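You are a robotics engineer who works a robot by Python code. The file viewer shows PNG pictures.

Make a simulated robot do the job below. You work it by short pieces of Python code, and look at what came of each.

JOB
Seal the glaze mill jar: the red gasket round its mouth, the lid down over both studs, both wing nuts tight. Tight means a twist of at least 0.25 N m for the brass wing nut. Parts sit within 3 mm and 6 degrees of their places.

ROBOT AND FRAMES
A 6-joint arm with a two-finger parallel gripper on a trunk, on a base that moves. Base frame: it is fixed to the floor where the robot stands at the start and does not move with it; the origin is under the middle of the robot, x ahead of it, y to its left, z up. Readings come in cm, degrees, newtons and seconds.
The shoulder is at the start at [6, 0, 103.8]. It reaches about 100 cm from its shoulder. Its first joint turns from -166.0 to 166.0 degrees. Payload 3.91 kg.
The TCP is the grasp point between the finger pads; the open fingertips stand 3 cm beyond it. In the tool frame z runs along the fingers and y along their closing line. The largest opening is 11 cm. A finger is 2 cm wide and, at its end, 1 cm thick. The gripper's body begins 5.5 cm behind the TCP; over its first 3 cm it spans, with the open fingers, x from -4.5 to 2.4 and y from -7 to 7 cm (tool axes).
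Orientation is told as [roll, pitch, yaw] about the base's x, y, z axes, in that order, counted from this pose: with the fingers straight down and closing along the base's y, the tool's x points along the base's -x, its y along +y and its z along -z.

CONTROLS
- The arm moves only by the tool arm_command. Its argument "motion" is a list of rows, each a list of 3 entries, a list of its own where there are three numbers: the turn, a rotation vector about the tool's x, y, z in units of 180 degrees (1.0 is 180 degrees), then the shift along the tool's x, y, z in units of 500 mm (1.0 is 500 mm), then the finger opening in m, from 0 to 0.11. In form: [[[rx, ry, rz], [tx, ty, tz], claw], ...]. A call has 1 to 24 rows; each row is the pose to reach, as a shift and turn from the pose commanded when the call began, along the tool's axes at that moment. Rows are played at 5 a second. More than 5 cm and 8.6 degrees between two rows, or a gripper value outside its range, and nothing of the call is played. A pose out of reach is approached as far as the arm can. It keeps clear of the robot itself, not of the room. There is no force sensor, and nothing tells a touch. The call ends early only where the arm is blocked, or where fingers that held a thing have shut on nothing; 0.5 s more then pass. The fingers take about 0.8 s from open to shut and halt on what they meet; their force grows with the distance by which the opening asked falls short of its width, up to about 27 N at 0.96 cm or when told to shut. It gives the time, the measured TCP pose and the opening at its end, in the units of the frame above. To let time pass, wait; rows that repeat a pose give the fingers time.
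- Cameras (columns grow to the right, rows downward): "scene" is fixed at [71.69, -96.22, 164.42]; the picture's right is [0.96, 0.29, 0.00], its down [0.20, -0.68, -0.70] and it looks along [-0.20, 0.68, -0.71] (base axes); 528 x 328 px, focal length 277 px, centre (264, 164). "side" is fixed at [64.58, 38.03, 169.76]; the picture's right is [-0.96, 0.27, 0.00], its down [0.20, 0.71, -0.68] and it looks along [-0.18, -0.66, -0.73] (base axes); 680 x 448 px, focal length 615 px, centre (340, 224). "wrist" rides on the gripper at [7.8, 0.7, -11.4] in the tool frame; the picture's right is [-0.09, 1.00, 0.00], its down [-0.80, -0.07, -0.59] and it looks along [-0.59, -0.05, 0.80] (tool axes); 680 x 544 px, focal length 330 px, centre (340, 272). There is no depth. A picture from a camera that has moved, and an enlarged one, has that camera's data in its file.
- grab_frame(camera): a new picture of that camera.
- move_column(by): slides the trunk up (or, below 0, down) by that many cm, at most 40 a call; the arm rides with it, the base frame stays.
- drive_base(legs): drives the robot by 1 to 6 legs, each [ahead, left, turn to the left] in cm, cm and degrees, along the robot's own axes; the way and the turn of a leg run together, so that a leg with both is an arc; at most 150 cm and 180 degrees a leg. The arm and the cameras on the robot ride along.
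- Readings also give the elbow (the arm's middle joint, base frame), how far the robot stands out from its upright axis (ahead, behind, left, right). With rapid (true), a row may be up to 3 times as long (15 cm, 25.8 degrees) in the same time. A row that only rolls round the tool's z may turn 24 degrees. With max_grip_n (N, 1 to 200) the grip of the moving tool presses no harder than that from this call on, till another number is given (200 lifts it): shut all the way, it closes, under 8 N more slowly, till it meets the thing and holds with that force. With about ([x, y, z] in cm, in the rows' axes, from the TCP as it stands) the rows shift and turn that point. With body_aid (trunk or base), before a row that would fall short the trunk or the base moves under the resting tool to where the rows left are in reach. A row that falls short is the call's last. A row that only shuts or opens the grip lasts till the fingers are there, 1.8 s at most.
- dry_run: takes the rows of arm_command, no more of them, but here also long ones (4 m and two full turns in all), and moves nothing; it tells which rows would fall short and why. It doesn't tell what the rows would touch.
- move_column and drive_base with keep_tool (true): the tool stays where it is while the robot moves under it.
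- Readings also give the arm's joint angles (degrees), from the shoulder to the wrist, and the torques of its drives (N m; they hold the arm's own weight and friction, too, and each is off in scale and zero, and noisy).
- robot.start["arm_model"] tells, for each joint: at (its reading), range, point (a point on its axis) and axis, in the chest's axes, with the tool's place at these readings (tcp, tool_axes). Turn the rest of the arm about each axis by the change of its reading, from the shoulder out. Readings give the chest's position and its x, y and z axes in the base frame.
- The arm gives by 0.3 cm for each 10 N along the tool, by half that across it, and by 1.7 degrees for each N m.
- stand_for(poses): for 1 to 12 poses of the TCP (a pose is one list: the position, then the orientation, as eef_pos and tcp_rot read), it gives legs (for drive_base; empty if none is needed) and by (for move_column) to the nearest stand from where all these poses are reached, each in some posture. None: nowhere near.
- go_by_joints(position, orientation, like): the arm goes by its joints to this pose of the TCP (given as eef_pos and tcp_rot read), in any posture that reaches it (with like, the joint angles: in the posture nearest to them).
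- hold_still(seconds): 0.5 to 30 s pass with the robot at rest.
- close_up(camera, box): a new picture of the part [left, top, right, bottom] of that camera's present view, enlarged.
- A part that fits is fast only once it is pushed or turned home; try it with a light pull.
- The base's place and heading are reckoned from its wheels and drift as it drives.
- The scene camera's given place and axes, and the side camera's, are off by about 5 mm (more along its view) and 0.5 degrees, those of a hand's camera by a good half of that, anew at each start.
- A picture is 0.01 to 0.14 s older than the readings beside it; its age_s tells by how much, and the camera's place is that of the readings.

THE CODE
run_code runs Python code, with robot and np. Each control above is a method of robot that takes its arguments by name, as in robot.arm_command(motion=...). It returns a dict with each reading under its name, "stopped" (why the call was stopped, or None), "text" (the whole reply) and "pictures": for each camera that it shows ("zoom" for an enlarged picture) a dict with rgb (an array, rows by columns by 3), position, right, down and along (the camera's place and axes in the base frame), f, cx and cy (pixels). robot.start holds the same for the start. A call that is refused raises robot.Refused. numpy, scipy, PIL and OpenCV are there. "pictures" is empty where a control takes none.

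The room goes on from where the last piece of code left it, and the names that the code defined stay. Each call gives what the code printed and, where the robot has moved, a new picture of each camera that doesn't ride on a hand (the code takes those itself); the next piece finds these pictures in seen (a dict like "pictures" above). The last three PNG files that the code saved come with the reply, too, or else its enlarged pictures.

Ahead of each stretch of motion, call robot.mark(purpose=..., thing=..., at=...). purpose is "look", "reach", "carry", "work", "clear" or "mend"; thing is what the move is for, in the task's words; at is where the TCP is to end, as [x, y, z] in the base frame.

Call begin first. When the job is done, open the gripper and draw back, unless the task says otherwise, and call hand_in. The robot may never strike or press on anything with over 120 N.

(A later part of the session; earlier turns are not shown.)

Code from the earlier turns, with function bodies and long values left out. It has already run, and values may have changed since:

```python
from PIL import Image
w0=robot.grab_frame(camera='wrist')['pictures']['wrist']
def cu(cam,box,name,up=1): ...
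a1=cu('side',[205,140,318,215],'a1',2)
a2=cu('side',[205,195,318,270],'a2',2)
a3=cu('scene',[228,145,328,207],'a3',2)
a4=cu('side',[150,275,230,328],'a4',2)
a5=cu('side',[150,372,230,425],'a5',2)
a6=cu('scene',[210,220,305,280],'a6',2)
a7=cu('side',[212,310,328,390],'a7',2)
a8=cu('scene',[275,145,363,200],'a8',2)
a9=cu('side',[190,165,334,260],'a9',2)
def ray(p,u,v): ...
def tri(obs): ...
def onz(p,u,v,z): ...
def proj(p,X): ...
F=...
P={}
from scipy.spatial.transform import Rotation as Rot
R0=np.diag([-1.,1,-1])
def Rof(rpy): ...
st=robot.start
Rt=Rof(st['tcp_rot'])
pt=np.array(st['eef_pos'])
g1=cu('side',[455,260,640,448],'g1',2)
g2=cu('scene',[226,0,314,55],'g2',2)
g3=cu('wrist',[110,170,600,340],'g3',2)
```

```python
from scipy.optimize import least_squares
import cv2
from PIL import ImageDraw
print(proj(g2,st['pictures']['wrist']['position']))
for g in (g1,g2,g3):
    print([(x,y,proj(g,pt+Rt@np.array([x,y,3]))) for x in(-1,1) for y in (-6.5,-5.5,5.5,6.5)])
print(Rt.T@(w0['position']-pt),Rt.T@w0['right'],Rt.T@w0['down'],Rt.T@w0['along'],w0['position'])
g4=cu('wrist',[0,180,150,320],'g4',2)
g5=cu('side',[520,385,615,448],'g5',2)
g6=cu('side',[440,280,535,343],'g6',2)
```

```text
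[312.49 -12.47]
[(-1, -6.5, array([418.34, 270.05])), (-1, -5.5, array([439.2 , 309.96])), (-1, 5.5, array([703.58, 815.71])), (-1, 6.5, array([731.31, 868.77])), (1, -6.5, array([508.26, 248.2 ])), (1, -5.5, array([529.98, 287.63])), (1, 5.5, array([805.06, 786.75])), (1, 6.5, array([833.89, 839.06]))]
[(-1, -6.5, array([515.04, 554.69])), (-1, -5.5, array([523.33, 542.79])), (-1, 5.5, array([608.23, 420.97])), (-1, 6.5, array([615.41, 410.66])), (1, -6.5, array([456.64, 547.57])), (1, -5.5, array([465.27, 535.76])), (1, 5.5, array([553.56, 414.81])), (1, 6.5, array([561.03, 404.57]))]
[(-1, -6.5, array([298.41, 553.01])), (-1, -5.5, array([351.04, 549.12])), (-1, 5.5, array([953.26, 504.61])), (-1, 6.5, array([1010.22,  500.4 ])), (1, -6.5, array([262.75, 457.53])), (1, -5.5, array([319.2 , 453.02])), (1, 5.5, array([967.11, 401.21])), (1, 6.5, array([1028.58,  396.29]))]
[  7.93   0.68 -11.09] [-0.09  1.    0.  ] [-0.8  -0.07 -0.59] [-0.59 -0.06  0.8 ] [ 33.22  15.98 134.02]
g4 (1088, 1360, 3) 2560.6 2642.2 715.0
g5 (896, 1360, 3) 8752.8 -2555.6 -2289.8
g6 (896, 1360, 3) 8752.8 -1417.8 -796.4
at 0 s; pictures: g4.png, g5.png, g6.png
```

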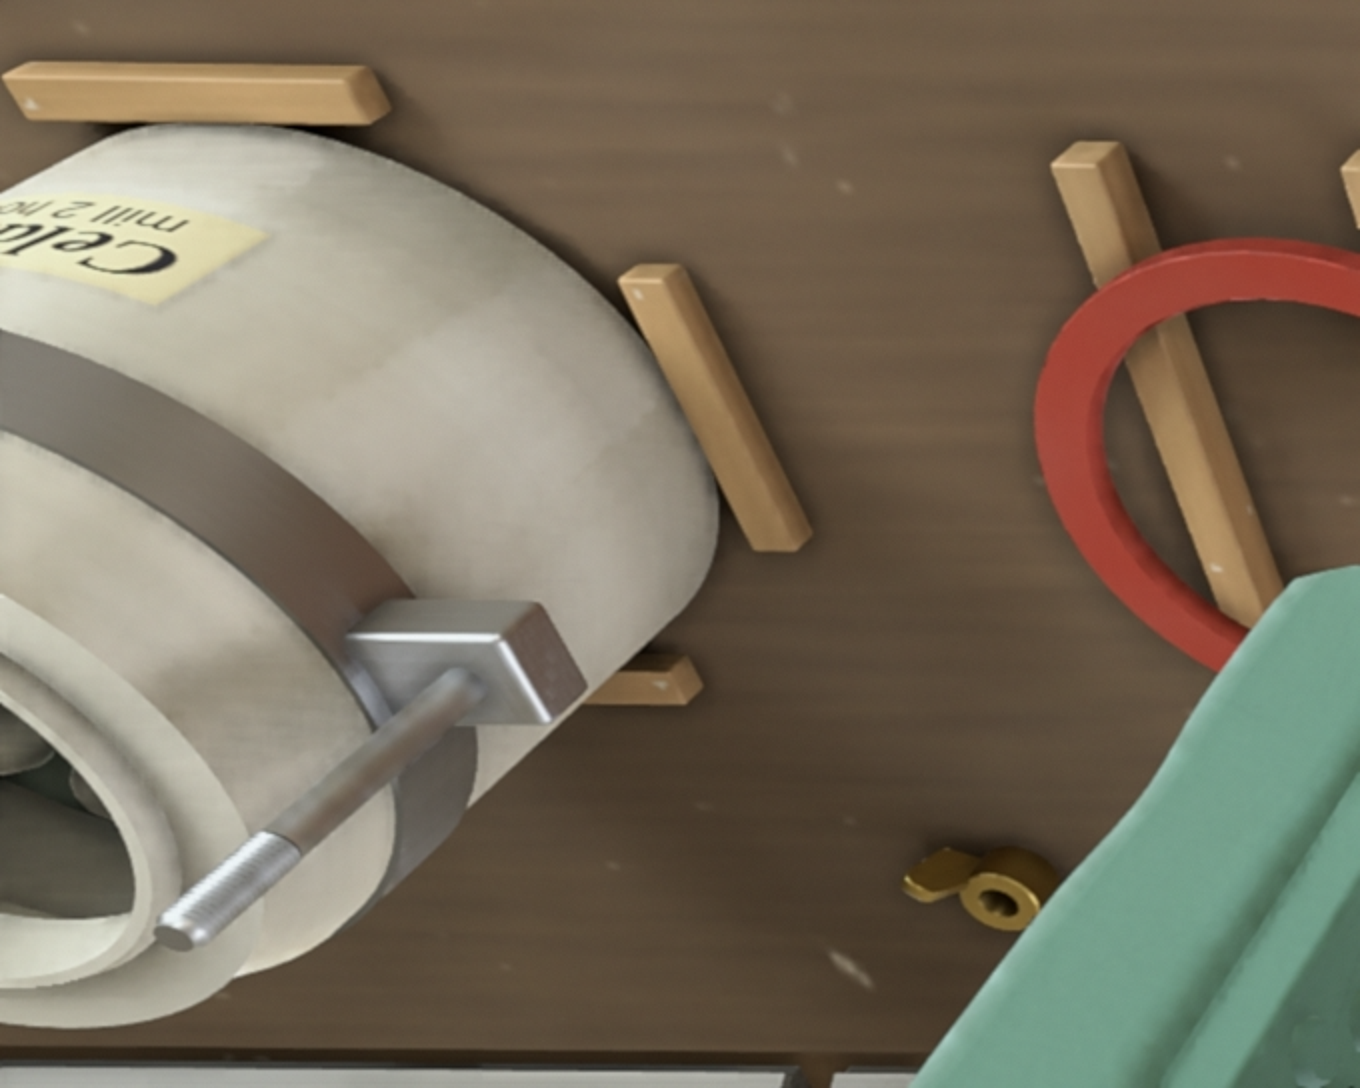

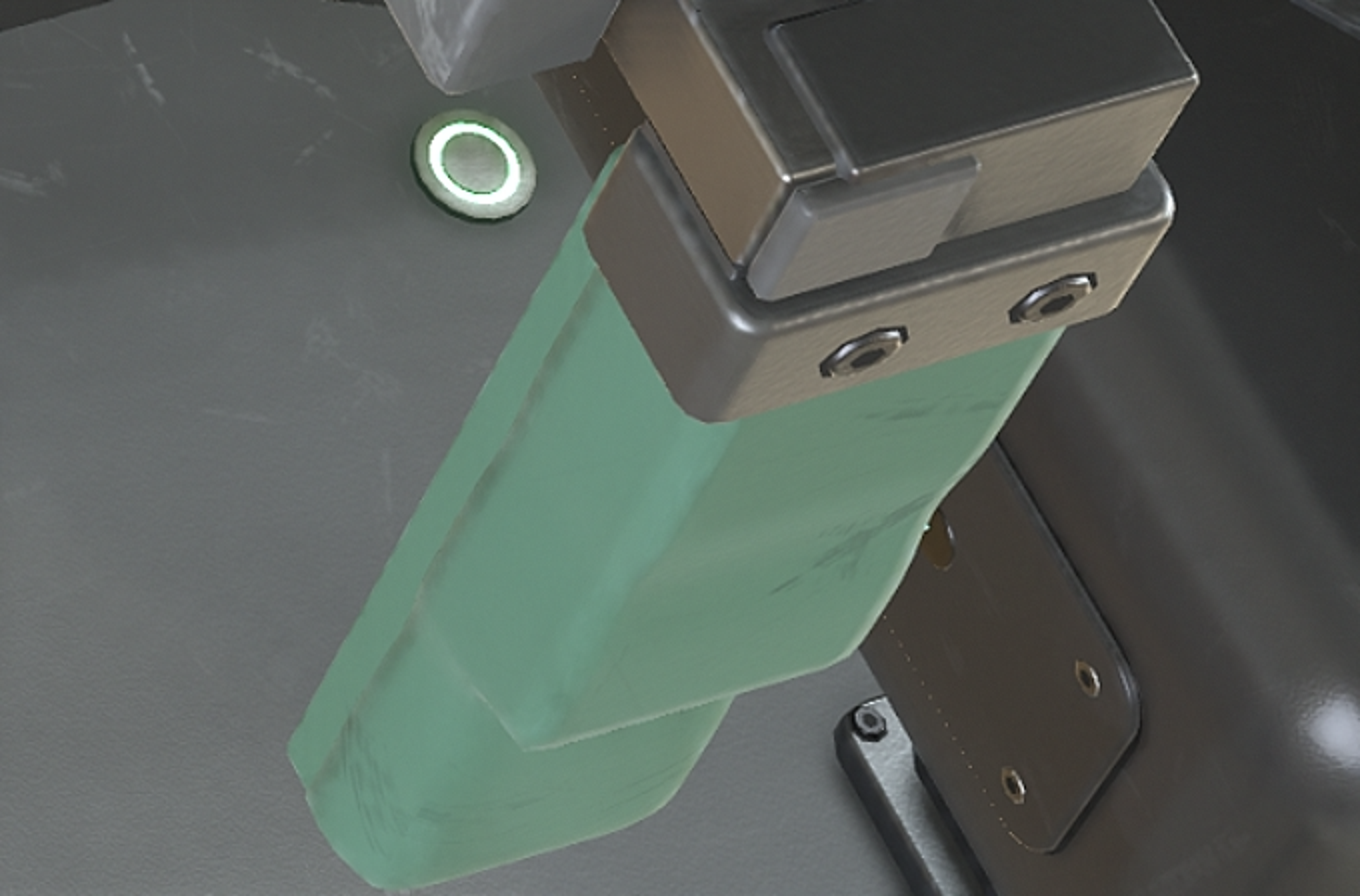

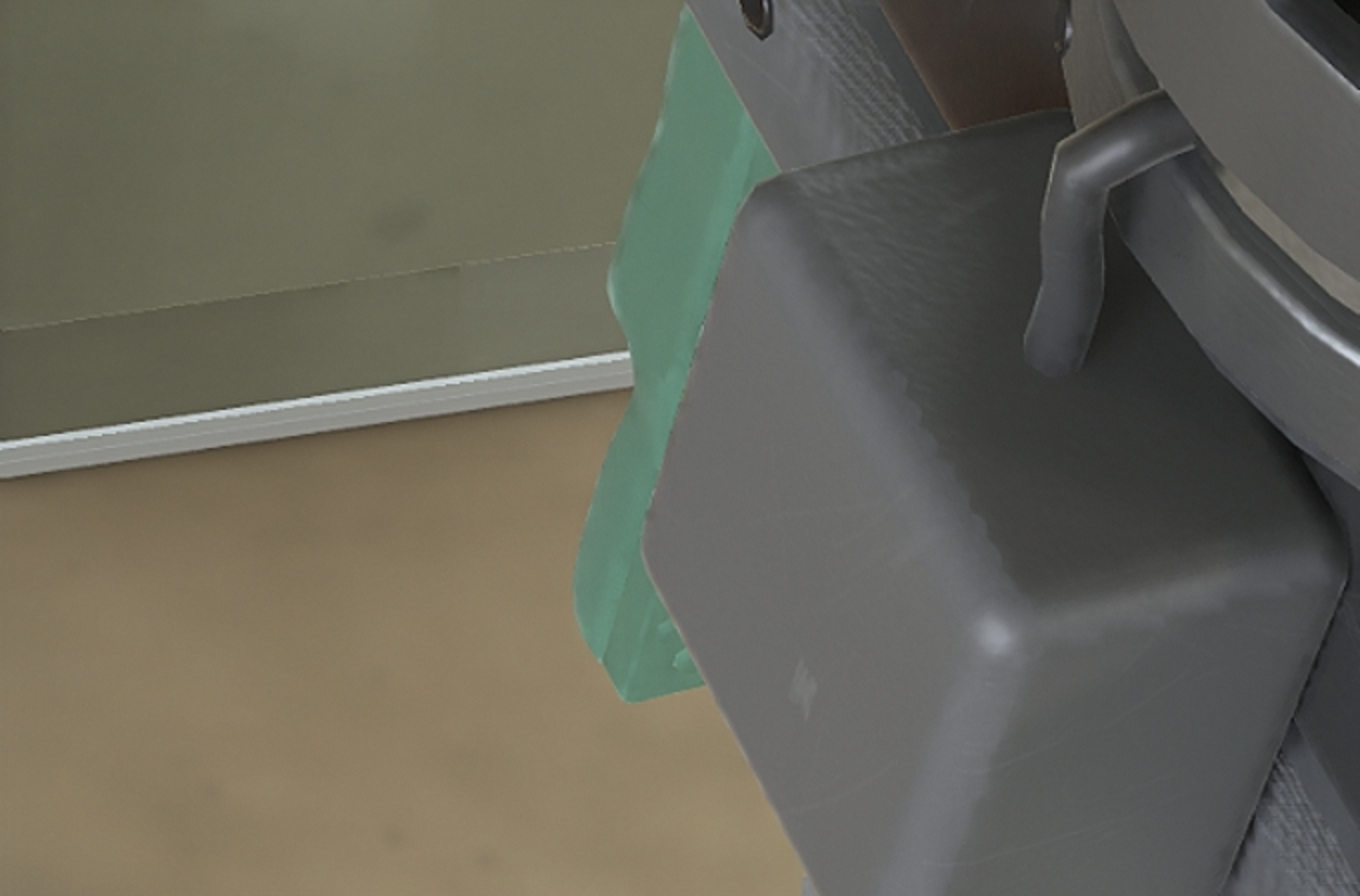

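```python
def camR(p):
    M=np.stack([p['right'],p['down'],p['along']],1);U,_,Vt=np.linalg.svd(M);return U@Vt
CAM={c:(np.array(st['pictures'][c]['position'],float),camR(st['pictures'][c])) for c in('scene','side')}
CAM['wrist']=(Rt.T@(w0['position']-pt),Rt.T@camR(w0))
ST={0:(pt.copy(),Rt.copy())}
OBS=[]  # cam, station, xn, yn, sigma(normalised), point
TOOLP={'t--':[-1,-5.5,3],'t+-':[1,-5.5,3],'t-+':[-1,5.5,3],'t++':[1,5.5,3]}
def camname(p):
    for c in('scene','side'):
        if np.allclose(p['position'],CAM[c][0],atol=.05): return c
    return 'wrist'
def add(name,p,u,v,s=0,sig=2.0):
    OBS.append((camname(p),s,(u-p['cx'])/p['f'],(v-p['cy'])/p['f'],sig/p['f'],name))
for k,o in F.items():
    if k in('r1','r2','thrA','thrB'): continue
    for p,u,v in o: add(k,p,u,v)
add('studA',g4,174,938);add('nut1',g4,998,903);add('spot2',g4,1216,568);add('nut2',g3,316,661,sig=1.5)
add('t--',g3,339,539);add('t+-',g3,306,444);add('t-+',g3,952,492);add('t++',g3,964,389)
add('t--',g6,627,704,sig=6);add('t-+',g5,286,752,sig=6)
add('t++',g2,544,419);add('t-+',g2,599,424)
EXTRA=[]
SOL={}
def bundle(verbose=True):
    names=sorted({o[5] for o in OBS if o[5] not in TOOLP}); sts=sorted(ST)
    ni={n:i for i,n in enumerate(names)}; si={s:i for i,s in enumerate(sts)}
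    n0=18+3; n1=n0+6*len(sts)
    def unpack(x):
        C={}
        for i,c in enumerate(('scene','side','wrist')):
            C[c]=(CAM[c][0]+x[6*i:6*i+3],CAM[c][1]@Rot.from_rotvec(np.radians(x[6*i+3:6*i+6])).as_matrix())
        S={s:(ST[s][0]+x[n0+6*i:n0+6*i+3],Rot.from_rotvec(np.radians(x[n0+6*i+3:n0+6*i+6])).as_matrix()@ST[s][1]) for s,i in si.items()}
        return C,S,{n:x[n1+3*i:n1+3*i+3] for n,i in ni.items()}
    def pose(C,S,c,s):
        if c!='wrist': return C[c]
        return S[s][0]+S[s][1]@C[c][0],S[s][1]@C[c][1]
    def res(x):
        C,S,X=unpack(x);r=[]
        for c,s,xn,yn,sg,n in OBS:
            o,Rc=pose(C,S,c,s)
            if n in TOOLP:
                t=np.array(TOOLP[n],float); t=t+np.sign(t)*x[18:21]
                W=S[s][0]+S[s][1]@t
            else: W=X[n]
            q=Rc.T@(W-o); r+=[(q[0]/q[2]-xn)/sg,(q[1]/q[2]-yn)/sg]
        r+=list(x[:12]/0.55)+list(x[12:18]/0.3)+list(x[18:21]/np.array([.05,.1,.1]))
        r+=list(x[n0:n1]/np.tile([.05]*3+[.08]*3,len(sts)))
        for e in EXTRA: r+=list(np.atleast_1d(e(X)))
        return np.array(r)
    x=np.zeros(n1+3*len(names));C,S,_=unpack(x)
    for n,i in ni.items():
        A=np.zeros((3,3));b=np.zeros(3)
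        for c,s,xn,yn,sg,m in OBS:
            if m==n:
                o,Rc=pose(C,S,c,s);d=Rc@np.array([xn,yn,1]);d/=np.linalg.norm(d);M=np.eye(3)-np.outer(d,d);A+=M;b+=M@o
        x[n1+3*i:n1+3*i+3]=np.linalg.lstsq(A,b,rcond=None)[0]
    sol=least_squares(res,x,loss='soft_l1',f_scale=2.0)
    C,S,X=unpack(sol.x);SOL.update(C=C,S=S,X=X,x=sol.x)
    sd=np.sqrt(np.diag(np.linalg.pinv(sol.jac.T@sol.jac)))
    if verbose:
        print('cost',sol.cost,len(OBS));print(sol.x[:18].reshape(3,6),sol.x[18:21]);print(sd[:18].reshape(3,6))
        print(sol.x[n0:n1].reshape(-1,6))
        for n,i in ni.items(): print(n,X[n],sd[n1+3*i:n1+3*i+3])
        r=res(sol.x)
        for i,o in enumerate(OBS):
            if np.hypot(*r[2*i:2*i+2])>2: print('res',o[0],o[1],o[5],r[2*i:2*i+2])
EXTRA=[lambda X:(X['studA'][2]-X['studB'][2])/.02,lambda X:(X['hole1'][2]-X['hole2'][2])/.02,lambda X:(X['nut1'][2]-X['nut2'][2])/.02]
bundle()
def fix(p,pose=None):
    c=camname(p);o,Rc=SOL['C'][c]
    if c=='wrist':
        if pose is None:
            Rw=camR(p)@CAM['wrist'][1].T; pose=(p['position']-Rw@CAM['wrist'][0],Rw)
        elif not isinstance(pose,tuple): pose=SOL['S'][pose]
        o,Rc=pose[0]+pose[1]@o,pose[1]@Rc
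    q=dict(p);q.update(position=o,right=Rc[:,0],down=Rc[:,1],along=Rc[:,2]);return q
```

```text
cost 4.225724376779373 40
[[ 0.12  0.01  0.32 -0.06 -0.04  0.32]
 [-0.36 -0.16 -0.15  0.34  0.06  0.01]
 [-0.18  0.03  0.01 -0.14  0.25  0.17]] [-0.02  0.06  0.  ]
[[0.35 0.47 0.36 0.15 0.17 0.17]
 [0.23 0.17 0.28 0.16 0.17 0.15]
 [0.07 0.05 0.12 0.19 0.17 0.13]]
[[ 0.    0.   -0.    0.01 -0.01 -0.  ]]
c1 [ 46.42 -54.8   86.02] [0.22 0.3  0.25]
c2 [ 47.69 -52.35  85.99] [0.22 0.3  0.24]
c3 [ 64.6 -64.6  86. ] [0.26 0.35 0.26]
hole1 [ 48.45 -54.31  86.04] [0.22 0.3  0.25]
hole2 [ 63.88 -62.65  86.04] [0.25 0.34 0.25]
knob [ 56.18 -58.45  89.01] [0.23 0.32 0.24]
nut1 [ 72.25 -29.16  84.49] [0.21 0.23 0.23]
nut2 [ 74.25 -10.66  84.49] [0.19 0.17 0.23]
spot1 [ 63.48 -13.51  84.45] [0.17 0.17 0.22]
spot2 [ 62.89 -19.45  84.47] [0.18 0.19 0.22]
studA [ 58.52 -28.01 101.36] [0.15 0.2  0.18]
studB [ 56.75 -45.52 101.35] [0.19 0.27 0.18]
tab1 [ 70.91 -10.51  83.31] [0.19 0.17 0.23]
tab2 [ 75.41 -14.33  83.26] [0.2  0.19 0.23]
at 0 s; pictures: none, as the robot has not moved
```

```python
from scipy.ndimage import map_coordinates, gaussian_filter
def circ(c,r,ang,n=None):
    a=np.radians(ang);L=np.stack([r*np.cos(a),r*np.sin(a),0*a],-1)
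    if n is not None: L=L@Rot.from_rotvec(np.radians([n[0],n[1],0])).as_matrix().T
    return np.asarray(c)+L
def fitpts(p,pts,z):
    W=np.array([onz(p,u,v,z) for u,v in pts])[:,:2]
    s=np.linalg.lstsq(np.c_[2*W,np.ones(len(W))],(W**2).sum(1),rcond=None)[0]
    r=np.sqrt(s[2]+s[0]**2+s[1]**2);return s[:2],round(r,3),round(np.std(np.linalg.norm(W-s[:2],axis=1)),3)
def edges(p,c,r,ang,w=6,feat=None,sign=0,n=None):
    im=p['rgb'].astype(float)
    g=gaussian_filter(feat(im) if feat else im.mean(2),1.0)
    A=proj(p,circ(c,r,ang,n));B=proj(p,circ(c,r,ang+0.5,n));O=proj(p,circ(c,r+.05,ang,n))-A
    T=B-A;N=np.stack([T[:,1],-T[:,0]],1);N/=np.linalg.norm(N,axis=1)[:,None];N*=np.sign((N*O).sum(1))[:,None]
    t=np.arange(-w,w+.01,.25);out=[]
    for a,nn in zip(A,N):
        if not(w<a[0]<im.shape[1]-w and w<a[1]<im.shape[0]-w): continue
        q=a+t[:,None]*nn;v=np.gradient(map_coordinates(g,[q[:,1]-.5,q[:,0]-.5],order=1))
        v=gaussian_filter(v,2);v=np.abs(v) if sign==0 else sign*v
        i=v.argmax()
        if 0<i<len(t)-1: out.append(q[i])
    return np.array(out)
def overlay(p,items,name,pts=None):
    im=Image.fromarray(p['rgb']).copy();d=ImageDraw.Draw(im)
    for it in items:
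        for u,v in np.atleast_2d(proj(p,it)): d.ellipse([u-1.5,v-1.5,u+.5,v+.5],fill=(0,255,255))
    if pts is not None:
        for u,v in pts: d.ellipse([u-1.5,v-1.5,u+.5,v+.5],fill=(255,255,0))
    im.save(name+'.png')
red=lambda im:im[...,0]-1.5*im[...,1]+0.3*im[...,2]
A7,A8,A9,A3,A1,A2,A6=map(fix,(a7,a8,a9,a3,a1,a2,a6))
for z in (84.9,85.0,85.1):
    print(z,'outer',fitpts(A7,[(227,490),(700,70),(1101,420),(620,829),(400,170),(1000,184)],z),fitpts(A8,[(68,190),(240,76),(431,205),(260,331),(370,115)],z))
    print(z,'inner',fitpts(A7,[(303,470),(690,129),(1025,420),(640,756),(430,692),(935,628)],z))
for z in (97.6,97.9,98.2,98.5):
    print(z,'lipin',fitpts(A9,[(390,340),(660,148),(902,310),(630,506),(480,470),(800,450)],z),fitpts(A3,[(351,335),(500,224),(642,335),(495,442)],z))
    print(z,'shoulder',fitpts(A9,[(294,370),(670,103),(1001,320),(620,600),(372,215),(870,135)],z),fitpts(A3,[(294,345),(500,197),(697,345),(495,498)],z))
```

```text
84.9 outer (array([ 60.99, -15.86]), np.float64(6.179), np.float64(0.02)) (array([ 60.98, -15.46]), np.float64(6.203), np.float64(0.005))
84.9 inner (array([ 61.  , -15.91]), np.float64(5.104), np.float64(0.019))
85.0 outer (array([ 61.  , -15.79]), np.float64(6.172), np.float64(0.02)) (array([ 60.99, -15.56]), np.float64(6.195), np.float64(0.005))
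85.0 inner (array([ 61.  , -15.85]), np.float64(5.098), np.float64(0.019))
85.1 outer (array([ 61.  , -15.73]), np.float64(6.165), np.float64(0.02)) (array([ 61.01, -15.66]), np.float64(6.187), np.float64(0.005))
85.1 inner (array([ 61.01, -15.79]), np.float64(5.092), np.float64(0.019))
97.6 lipin (array([ 57.65, -36.73]), np.float64(4.495), np.float64(0.058)) (array([ 57.62, -36.78]), np.float64(4.53), np.float64(0.026))
97.6 shoulder (array([ 57.62, -36.21]), np.float64(6.254), np.float64(0.07)) (array([ 57.71, -37.23]), np.float64(6.225), np.float64(0.013))
97.9 lipin (array([ 57.68, -36.42]), np.float64(4.477), np.float64(0.058)) (array([ 57.69, -37.05]), np.float64(4.51), np.float64(0.026))
97.9 shoulder (array([ 57.65, -35.9 ]), np.float64(6.228), np.float64(0.07)) (array([ 57.78, -37.5 ]), np.float64(6.197), np.float64(0.013))
98.2 lipin (array([ 57.7 , -36.11]), np.float64(4.458), np.float64(0.057)) (array([ 57.75, -37.31]), np.float64(4.49), np.float64(0.026))
98.2 shoulder (array([ 57.68, -35.59]), np.float64(6.202), np.float64(0.07)) (array([ 57.84, -37.76]), np.float64(6.169), np.float64(0.013))
98.5 lipin (array([ 57.73, -35.8 ]), np.float64(4.439), np.float64(0.057)) (array([ 57.82, -37.58]), np.float64(4.47), np.float64(0.026))
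98.5 shoulder (array([ 57.7 , -35.29]), np.float64(6.176), np.float64(0.069)) (array([ 57.9 , -38.03]), np.float64(6.141), np.float64(0.013))
at 0 s; pictures: none, as the robot has not moved
```

```python
def fitcirc(obs,c,r,tilt=False,fixr=False):
    # obs: list of (picture, edge points)
    def res(x):
        n=Rot.from_rotvec(np.radians([x[4],x[5],0])).apply([0,0,1]);out=[]
        for p,E in obs:
            D=p['along']+np.outer((E[:,0]-p['cx'])/p['f'],p['right'])+np.outer((E[:,1]-p['cy'])/p['f'],p['down'])
            W=p['position']+D*(((x[:3]-p['position'])@n)/(D@n))[:,None]
            out+=list(np.linalg.norm(W-x[:3],axis=1)-x[3])
        out+=list(x[4:6]*(1e-4 if tilt else 100))+[(x[3]-r)*(100 if fixr else 1e-4)]
        return np.array(out)
    s=least_squares(res,np.r_[c,r,0,0],loss='soft_l1',f_scale=.01)
    return s.x,np.median(np.abs(s.fun))
ang=np.arange(0,360,3.)
np.set_printoptions(precision=3,suppress=True)
J={}
for nm,z,r in(('lipin',97.58,4.5),('shoulder',97.08,6.27)):
    c=np.array([57.63,-36.76,z])
    for it in range(3):
        ob=[(A9,edges(A9,c,r,ang,w=6-it)),(A3,edges(A3,c,r,ang,w=3))]
        x,e=fitcirc(ob,c,r);c,r=x[:3],x[3]
    print(nm,x,e);J[nm]=x
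c=J['lipin'][:3]
its=[circ(J['lipin'][:3],J['lipin'][3],ang),circ(J['shoulder'][:3],J['shoulder'][3],ang),circ(c,4.75,ang),circ(J['shoulder'][:3],4.95,ang)]
overlay(A9,its,'o1');overlay(A3,its,'o2')
gc=np.array([61.01,-15.72,85.15])
its=[circ(gc,6.17,ang),circ(gc,5.09,ang),circ(gc-[0,0,.6],6.17,ang),circ(gc-[0,0,.6],5.09,ang)]
overlay(A7,its,'o3')
```

```text
lipin [ 57.628 -36.745  97.533   4.528  -0.      0.   ] 0.007694231894861403
shoulder [ 57.624 -36.749  97.035   6.286   0.      0.   ] 0.009122236811543782
at 0 s; pictures: o1.png, o2.png, o3.png
```

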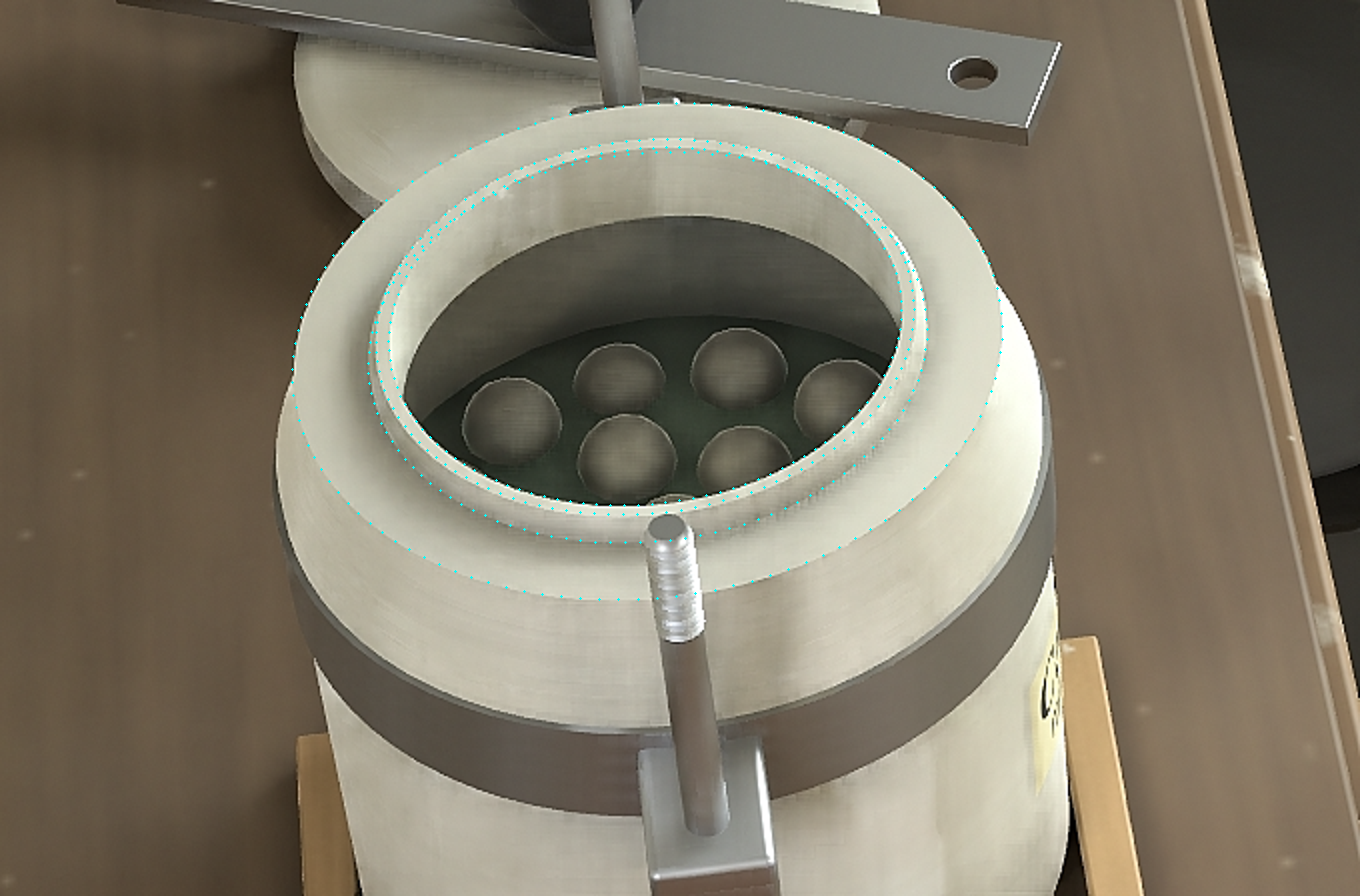

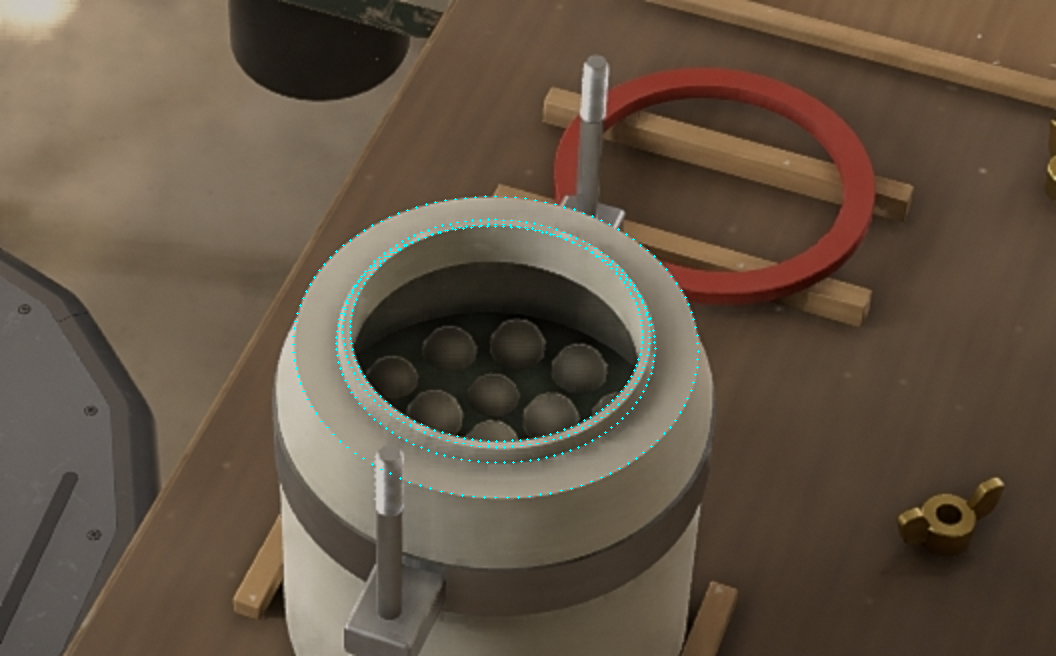

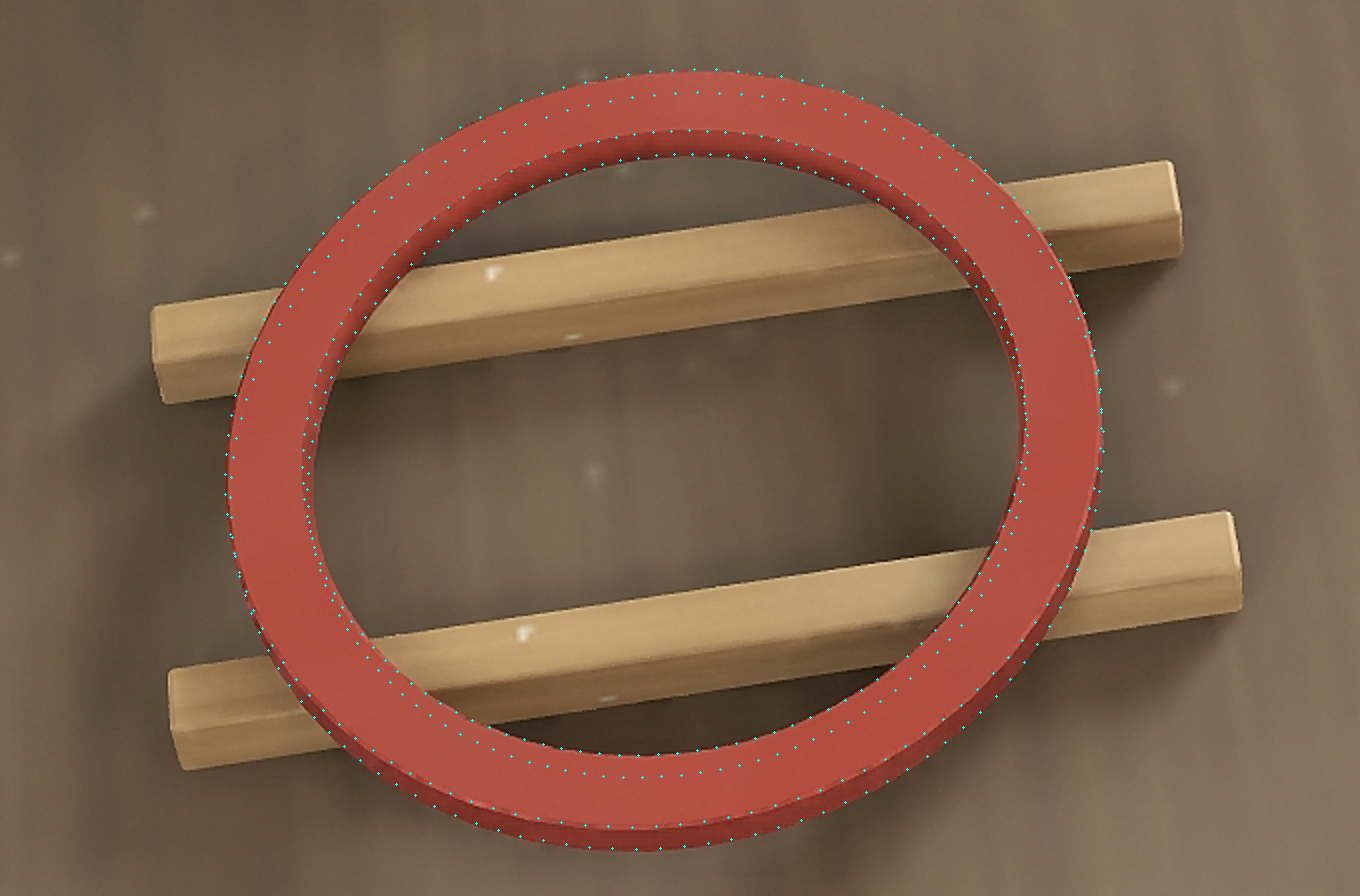

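```python
CMD={'p':np.array([41.14,15.26,122.92]),'R':Rof([0,0,0.0]),'g':11.0}
LOG=[]
def rows_for(poses):
    out=[]
    for p,R,g in poses:
        rv=Rot.from_matrix(CMD['R'].T@R).as_rotvec()/np.pi
        t=CMD['R'].T@(np.asarray(p)-CMD['p'])/50
        out.append([[float(a) for a in rv],[float(a) for a in t],float(np.clip(g,0,11))/100])
    return out
def show(r):
    print('t',r['t'],'pos',r['eef_pos'],'rot',r['tcp_rot'],'gap',r['finger_gap'],'stopped',r['stopped'])
    print('  cmd',CMD['p'],Rot.from_matrix(CMD['R']@R0).as_euler('xyz',degrees=True),'q',r['joint angles'],'tq',r['joint torques'])
def play(poses,quiet=False,**kw):
    r=robot.arm_command(motion=rows_for(poses),**kw)
    CMD.update(p=np.array(poses[-1][0],float),R=poses[-1][1],g=poses[-1][2]);LOG.append(r)
    if not quiet or r['stopped']: show(r)
    if r['stopped']: print(r['text'])
    return r
def path(pts,R1=None,g=None,v=4.2,w=7.5,blend=5.,rspan=(0,1),gspan=(0,1),n=None):
    Pn=[CMD['p']]+[np.array(p,float) for p in pts];R1=CMD['R'] if R1 is None else R1;g=CMD['g'] if g is None else g
    L=[Pn[0]]
    for a,b,c in zip(Pn,Pn[1:],Pn[2:]):
        d1,d2=np.linalg.norm(b-a),np.linalg.norm(c-b)
        s=b+(a-b)*min(blend/d1,.5);e=b+(c-b)*min(blend/d2,.5)
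        L+=[(1-t)**2*s+2*t*(1-t)*b+t*t*e for t in np.linspace(0,1,15)]
    L=np.array(L+[Pn[-1]]);S=np.r_[0,np.cumsum(np.linalg.norm(np.diff(L,axis=0),axis=1))]
    rv=Rot.from_matrix(CMD['R'].T@R1).as_rotvec()
    def make(n):
        vel=np.minimum(1,np.minimum(np.arange(1,n+1),np.arange(n,0,-1))/3.);u=np.cumsum(vel)/vel.sum()
        f=lambda sp:np.clip((u-sp[0])/(sp[1]-sp[0]),0,1)
        return u,f(rspan),f(gspan)
    if n is None:
        n=2
        while True:
            u,fr,fg=make(n)
            if np.diff(np.r_[0,u]).max()*S[-1]<=v and np.diff(np.r_[0,fr]).max()*np.degrees(np.linalg.norm(rv))<=w: break
            n+=1
    u,fr,fg=make(n)
    return [(np.array([np.interp(a*S[-1],S,L[:,k]) for k in range(3)]),CMD['R']@Rot.from_rotvec(rv*b).as_matrix(),CMD['g']+(g-CMD['g'])*c) for a,b,c in zip(u,fr,fg)]
yawG=75.
RG=Rof([0,0,yawG])
gp=gc+5.6*RG[:,1];gp[2]=87.6
ps=path([gp+[-1,2,14],gp+[0,0,5]],RG,3.2)
print(gp,len(ps));print(robot.dry_run(motion=rows_for(ps))['text'])
print(robot.stand_for(poses=[[*gp,0,0,75],[56.2,-58.5,89,0,0,61.6],[56.2,-58.5,110,0,0,61.6],[57.6,-36.7,110,0,0,-6],[74.3,-10.7,86.4,0,0,0],[72.3,-29.2,86.4,0,0,0],[56.8,-45.5,103,0,0,0]])['text'])
```

```text
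[ 55.601 -14.271  87.6  ] 13
every row is in reach
legs: [[15.0, -15.0, 0.0]]
by: 0.0
at 0 s; pictures: scene, side
```

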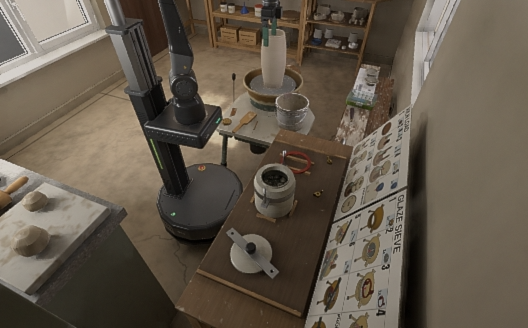

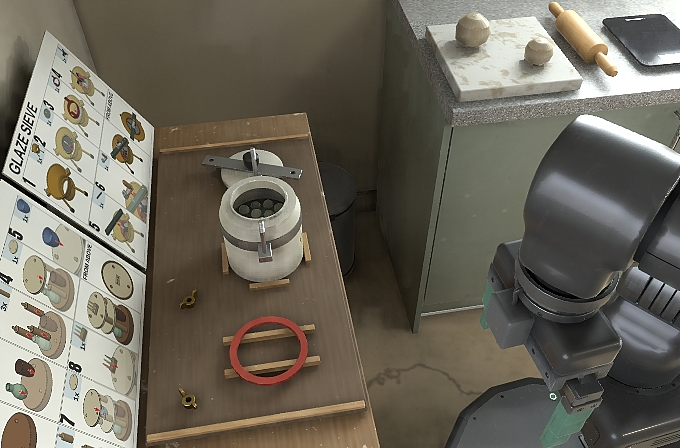

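```python
for q in [[56.2,-58.5,89,61.6],[56.2,-58.5,95,61.6],[56.2,-58.5,100,61.6],[56.2,-58.5,105,61.6],[54,-56,110,61.6],[57.6,-36.7,112,-6],[74.3,-10.7,86.4,0],[74.3,-10.7,105,0],[72.3,-29.2,86.4,0],[72.3,-29.2,106,0],[56.8,-45.5,108,0]]:
    r=robot.dry_run(motion=rows_for([(np.array(q[:3]),Rof([0,0,q[3]]),5)]))
    print(q,r['text'],'|',robot.stand_for(poses=[[*q[:3],0,0,q[3]]])['text'].replace('\n',' '))
A4,A5=fix(a4),fix(a5)
for nm,o in {'n1w1':[(A4,785,246),(A8,464,585)],'n1w2':[(A4,510,505),(A8,570,541)],'n2w1':[(A5,505,284),(A8,681,210)],'n2w2':[(A5,780,580),(A8,636,136)]}.items(): print(nm,tri(o))
for z in (85.2,85.4,85.5):
    print(z,fitpts(A6,[(232,370),(465,155),(686,360),(450,581),(290,505),(360,181)],z),fitpts(A1,[(197,385),(292,216),(610,113),(940,315),(850,180),(300,550)],z))
```

```text
[56.2, -58.5, 89, 61.6] every row is in reach | legs: [[7.5, -15.0, 0.0]] by: 0.0
[56.2, -58.5, 95, 61.6] every row is in reach | legs: [[15.0, -7.5, 0.0]] by: 0.0
[56.2, -58.5, 100, 61.6] every row is in reach | legs: [[7.5, -15.0, 0.0]] by: 0.0
[56.2, -58.5, 105, 61.6] would fall short: row 1 (row 1: joint 3 at its end (1 is at the shoulder); short by 1.3 cm and 1.0 degrees; the last pose is in reach with the trunk moved by 5.0 cm; with body_aid the robot looks for a place from which the rows are in reach) | legs: [[15.0, -15.0, 0.0]] by: 0.0
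[54, -56, 110, 61.6] every row is in reach | legs: [[7.5, -15.0, 0.0]] by: 0.0
[57.6, -36.7, 112, -6] every row is in reach | legs: [[7.5, -7.5, 0.0]] by: 0.0
[74.3, -10.7, 86.4, 0] every row is in reach | legs: [[7.5, 0.0, 0.0]] by: 0.0
[74.3, -10.7, 105, 0] every row is in reach | legs: [[15.0, 0.0, 0.0]] by: 0.0
[72.3, -29.2, 86.4, 0] every row is in reach | legs: [[7.5, -7.5, 0.0]] by: 0.0
[72.3, -29.2, 106, 0] every row is in reach | legs: [[15.0, 0.0, 0.0]] by: 0.0
[56.8, -45.5, 108, 0] every row is in reach | legs: [[7.5, -7.5, 0.0]] by: 0.0
n1w1 (array([ 70.775, -30.447,  85.26 ]), [array([0.03, 0.  , 0.  ]), array([-0.03, -0.  , -0.  ])])
n1w2 (array([ 73.693, -27.879,  85.35 ]), [array([-0.03, -0.  , -0.  ]), array([0.03, 0.  , 0.  ])])
n2w1 (array([ 75.235, -12.321,  85.322]), [array([-0., -0., -0.]), array([0., 0., 0.])])
n2w2 (array([73.262, -8.916, 85.155]), [array([0.04, 0.  , 0.  ]), array([-0.04, -0.  , -0.  ])])
85.2 (array([ 56.197, -58.469]), np.float64(6.342), np.float64(0.061)) (array([ 56.139, -58.433]), np.float64(6.386), np.float64(0.018))
85.4 (array([ 56.236, -58.564]), np.float64(6.326), np.float64(0.061)) (array([ 56.158, -58.204]), np.float64(6.371), np.float64(0.018))
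85.5 (array([ 56.256, -58.612]), np.float64(6.318), np.float64(0.061)) (array([ 56.167, -58.09 ]), np.float64(6.363), np.float64(0.018))
at 0 s; pictures: scene, side
```

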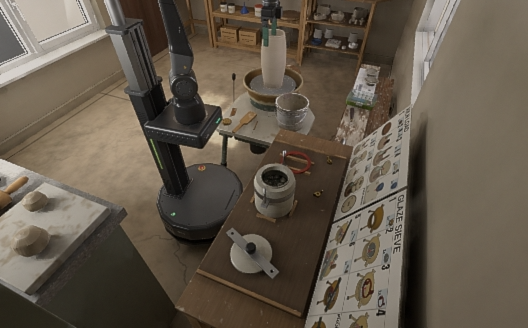

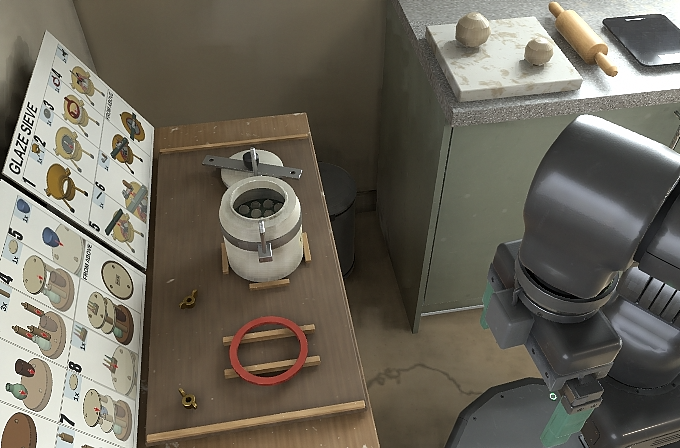

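```python
S0=fix(st['pictures']['side']);C0=fix(st['pictures']['scene'])
print('counter foot',onz(S0,417,332,0),onz(S0,500,305,0),onz(C0,172,312,0))
print('counter top corner',tri([(S0,453,108),(C0,122,209)]))
print('bench edge',onz(S0,308,113,83),onz(S0,377,440,83))
W0=fix(w0,0);print('bench leg',onz(W0,280,92,0),onz(W0,70,88,0))
```

```text
counter foot [ 10.139 -63.015   0.   ] [-20.579 -65.641   0.   ] [  8.71  -63.415  -0.   ]
counter top corner (array([ 12.637, -58.977,  91.609]), [array([ 0.15,  0.01, -0.12]), array([-0.15, -0.01,  0.12])])
bench edge [ 40.017 -77.036  83.   ] [48.688  2.213 83.   ]
bench leg [50.147 -6.786  0.   ] [ 42.354 -81.276   0.   ]
at 0 s; pictures: none, as the robot has not moved
```

```python
robot.mark(purpose='reach',thing='red gasket',at=[55.6,-14.3,87.6])
r=robot.drive_base(legs=[[6,-20,0]])
print(r['text']);r1=r
w1=robot.grab_frame(camera='wrist');print(w1.keys());w1=w1['pictures']['wrist']
p1=np.array(r['eef_pos']);R1=Rof(r['tcp_rot'])
print(R1.T@(w1['position']-p1),Rot.from_matrix(CAM['wrist'][1].T@R1.T@camR(w1)).as_rotvec(degrees=True),CAM['wrist'][0])
Image.fromarray(w1['rgb']).save('w1.png')
```

```text
t: 1.7
eef_pos: [46.9, -4.39, 122.92]
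tcp_rot: [-0.2, 0.0, 0.2]
finger_gap: 11.0
joint angles: [-33.3, 8.6, 0.0, 79.3, 0.0, 92.1, 33.3]
joint torques: [0.18, -10.8, 0.17, -9.5, -1.01, 0.04, -0.05]
elbow: [13.31, -18.98, 146.87]
trunk travel left (down, up): [-45.3, 8.7]
robot x, y, heading: [6.2, -20.23, 0.2]
stands out: [46.0, 28.0, 28.0, 28.0]
chest position: [5.85, -19.92, 103.91]
chest axes: [[1.0, 0.0048, -0.0001], [-0.0048, 1.0, -0.0012], [0.0, 0.0012, 1.0]]
dict_keys(['stopped', 'text', 'taken', 'pictures'])
[  7.908   0.648 -11.232] [-0.054  0.285 -0.015] [  7.929   0.684 -11.09 ]
at 2 s; pictures: scene, side, w1.png
```

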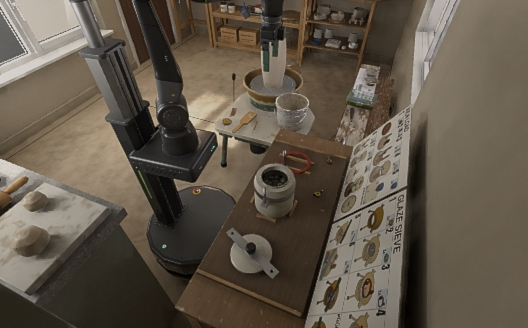

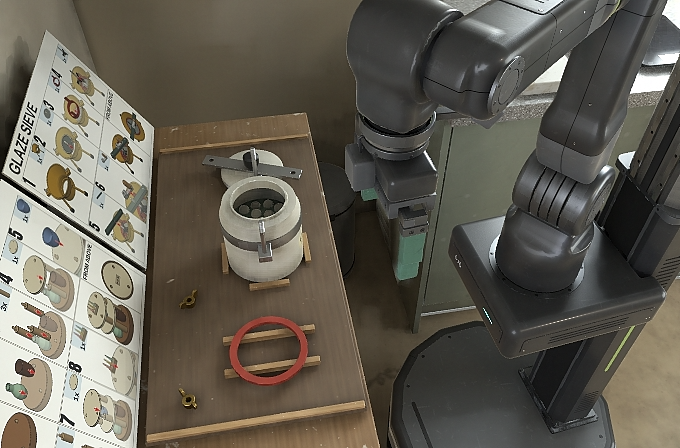

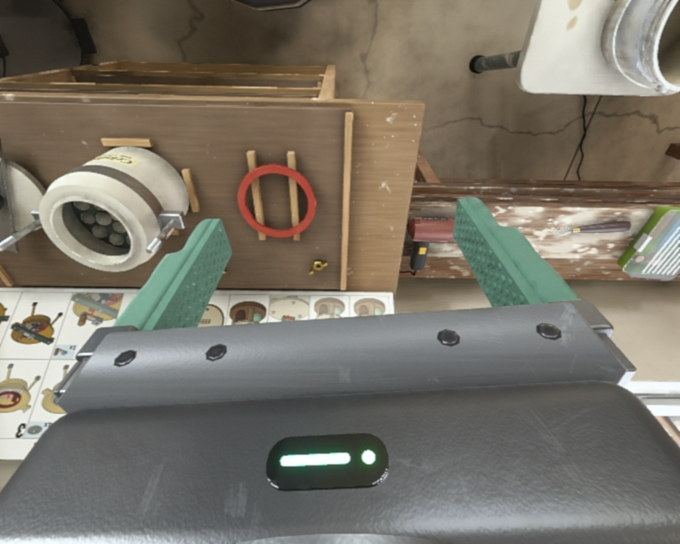

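```python
print({a:b for a,b in w1.items() if a!='rgb'});print(seen['side']['position'],seen['scene']['position'],seen['side']['right'])
print(Rot.from_matrix(camR(w1)@camR(w0).T).as_rotvec(degrees=True))
b1=cu('wrist',[0,140,190,292],'b1',2)
b2=cu('wrist',[215,150,375,290],'b2',2)
b3=cu('scene',[226,15,314,70],'b3',2)
print(b1['position'],b2['position'])
```

```text
{'position': array([ 38.99,  -3.73, 134.15]), 'right': array([ 0.082,  0.997, -0.002]), 'down': array([ 0.801, -0.065,  0.595]), 'along': array([ 0.593, -0.051, -0.804]), 'f': 329.5, 'cx': 340.0, 'cy': 272.0, 'age_s': 0.128}
[ 64.58  38.03 169.76] [ 71.69 -96.22 164.42] [-0.964  0.267  0.   ]
[ 0.015 -0.072  0.282]
b1 (1088, 1360, 3) 2358.4 2433.6 944.8
b2 (1088, 1360, 3) 2560.6 1029.8 948.2
b3 (656, 1056, 3) 3304.4 456.4 1777.2
[ 38.99  -3.73 134.15] [ 38.99  -3.73 134.15]
at 2 s; pictures: b1.png, b2.png, b3.png
```

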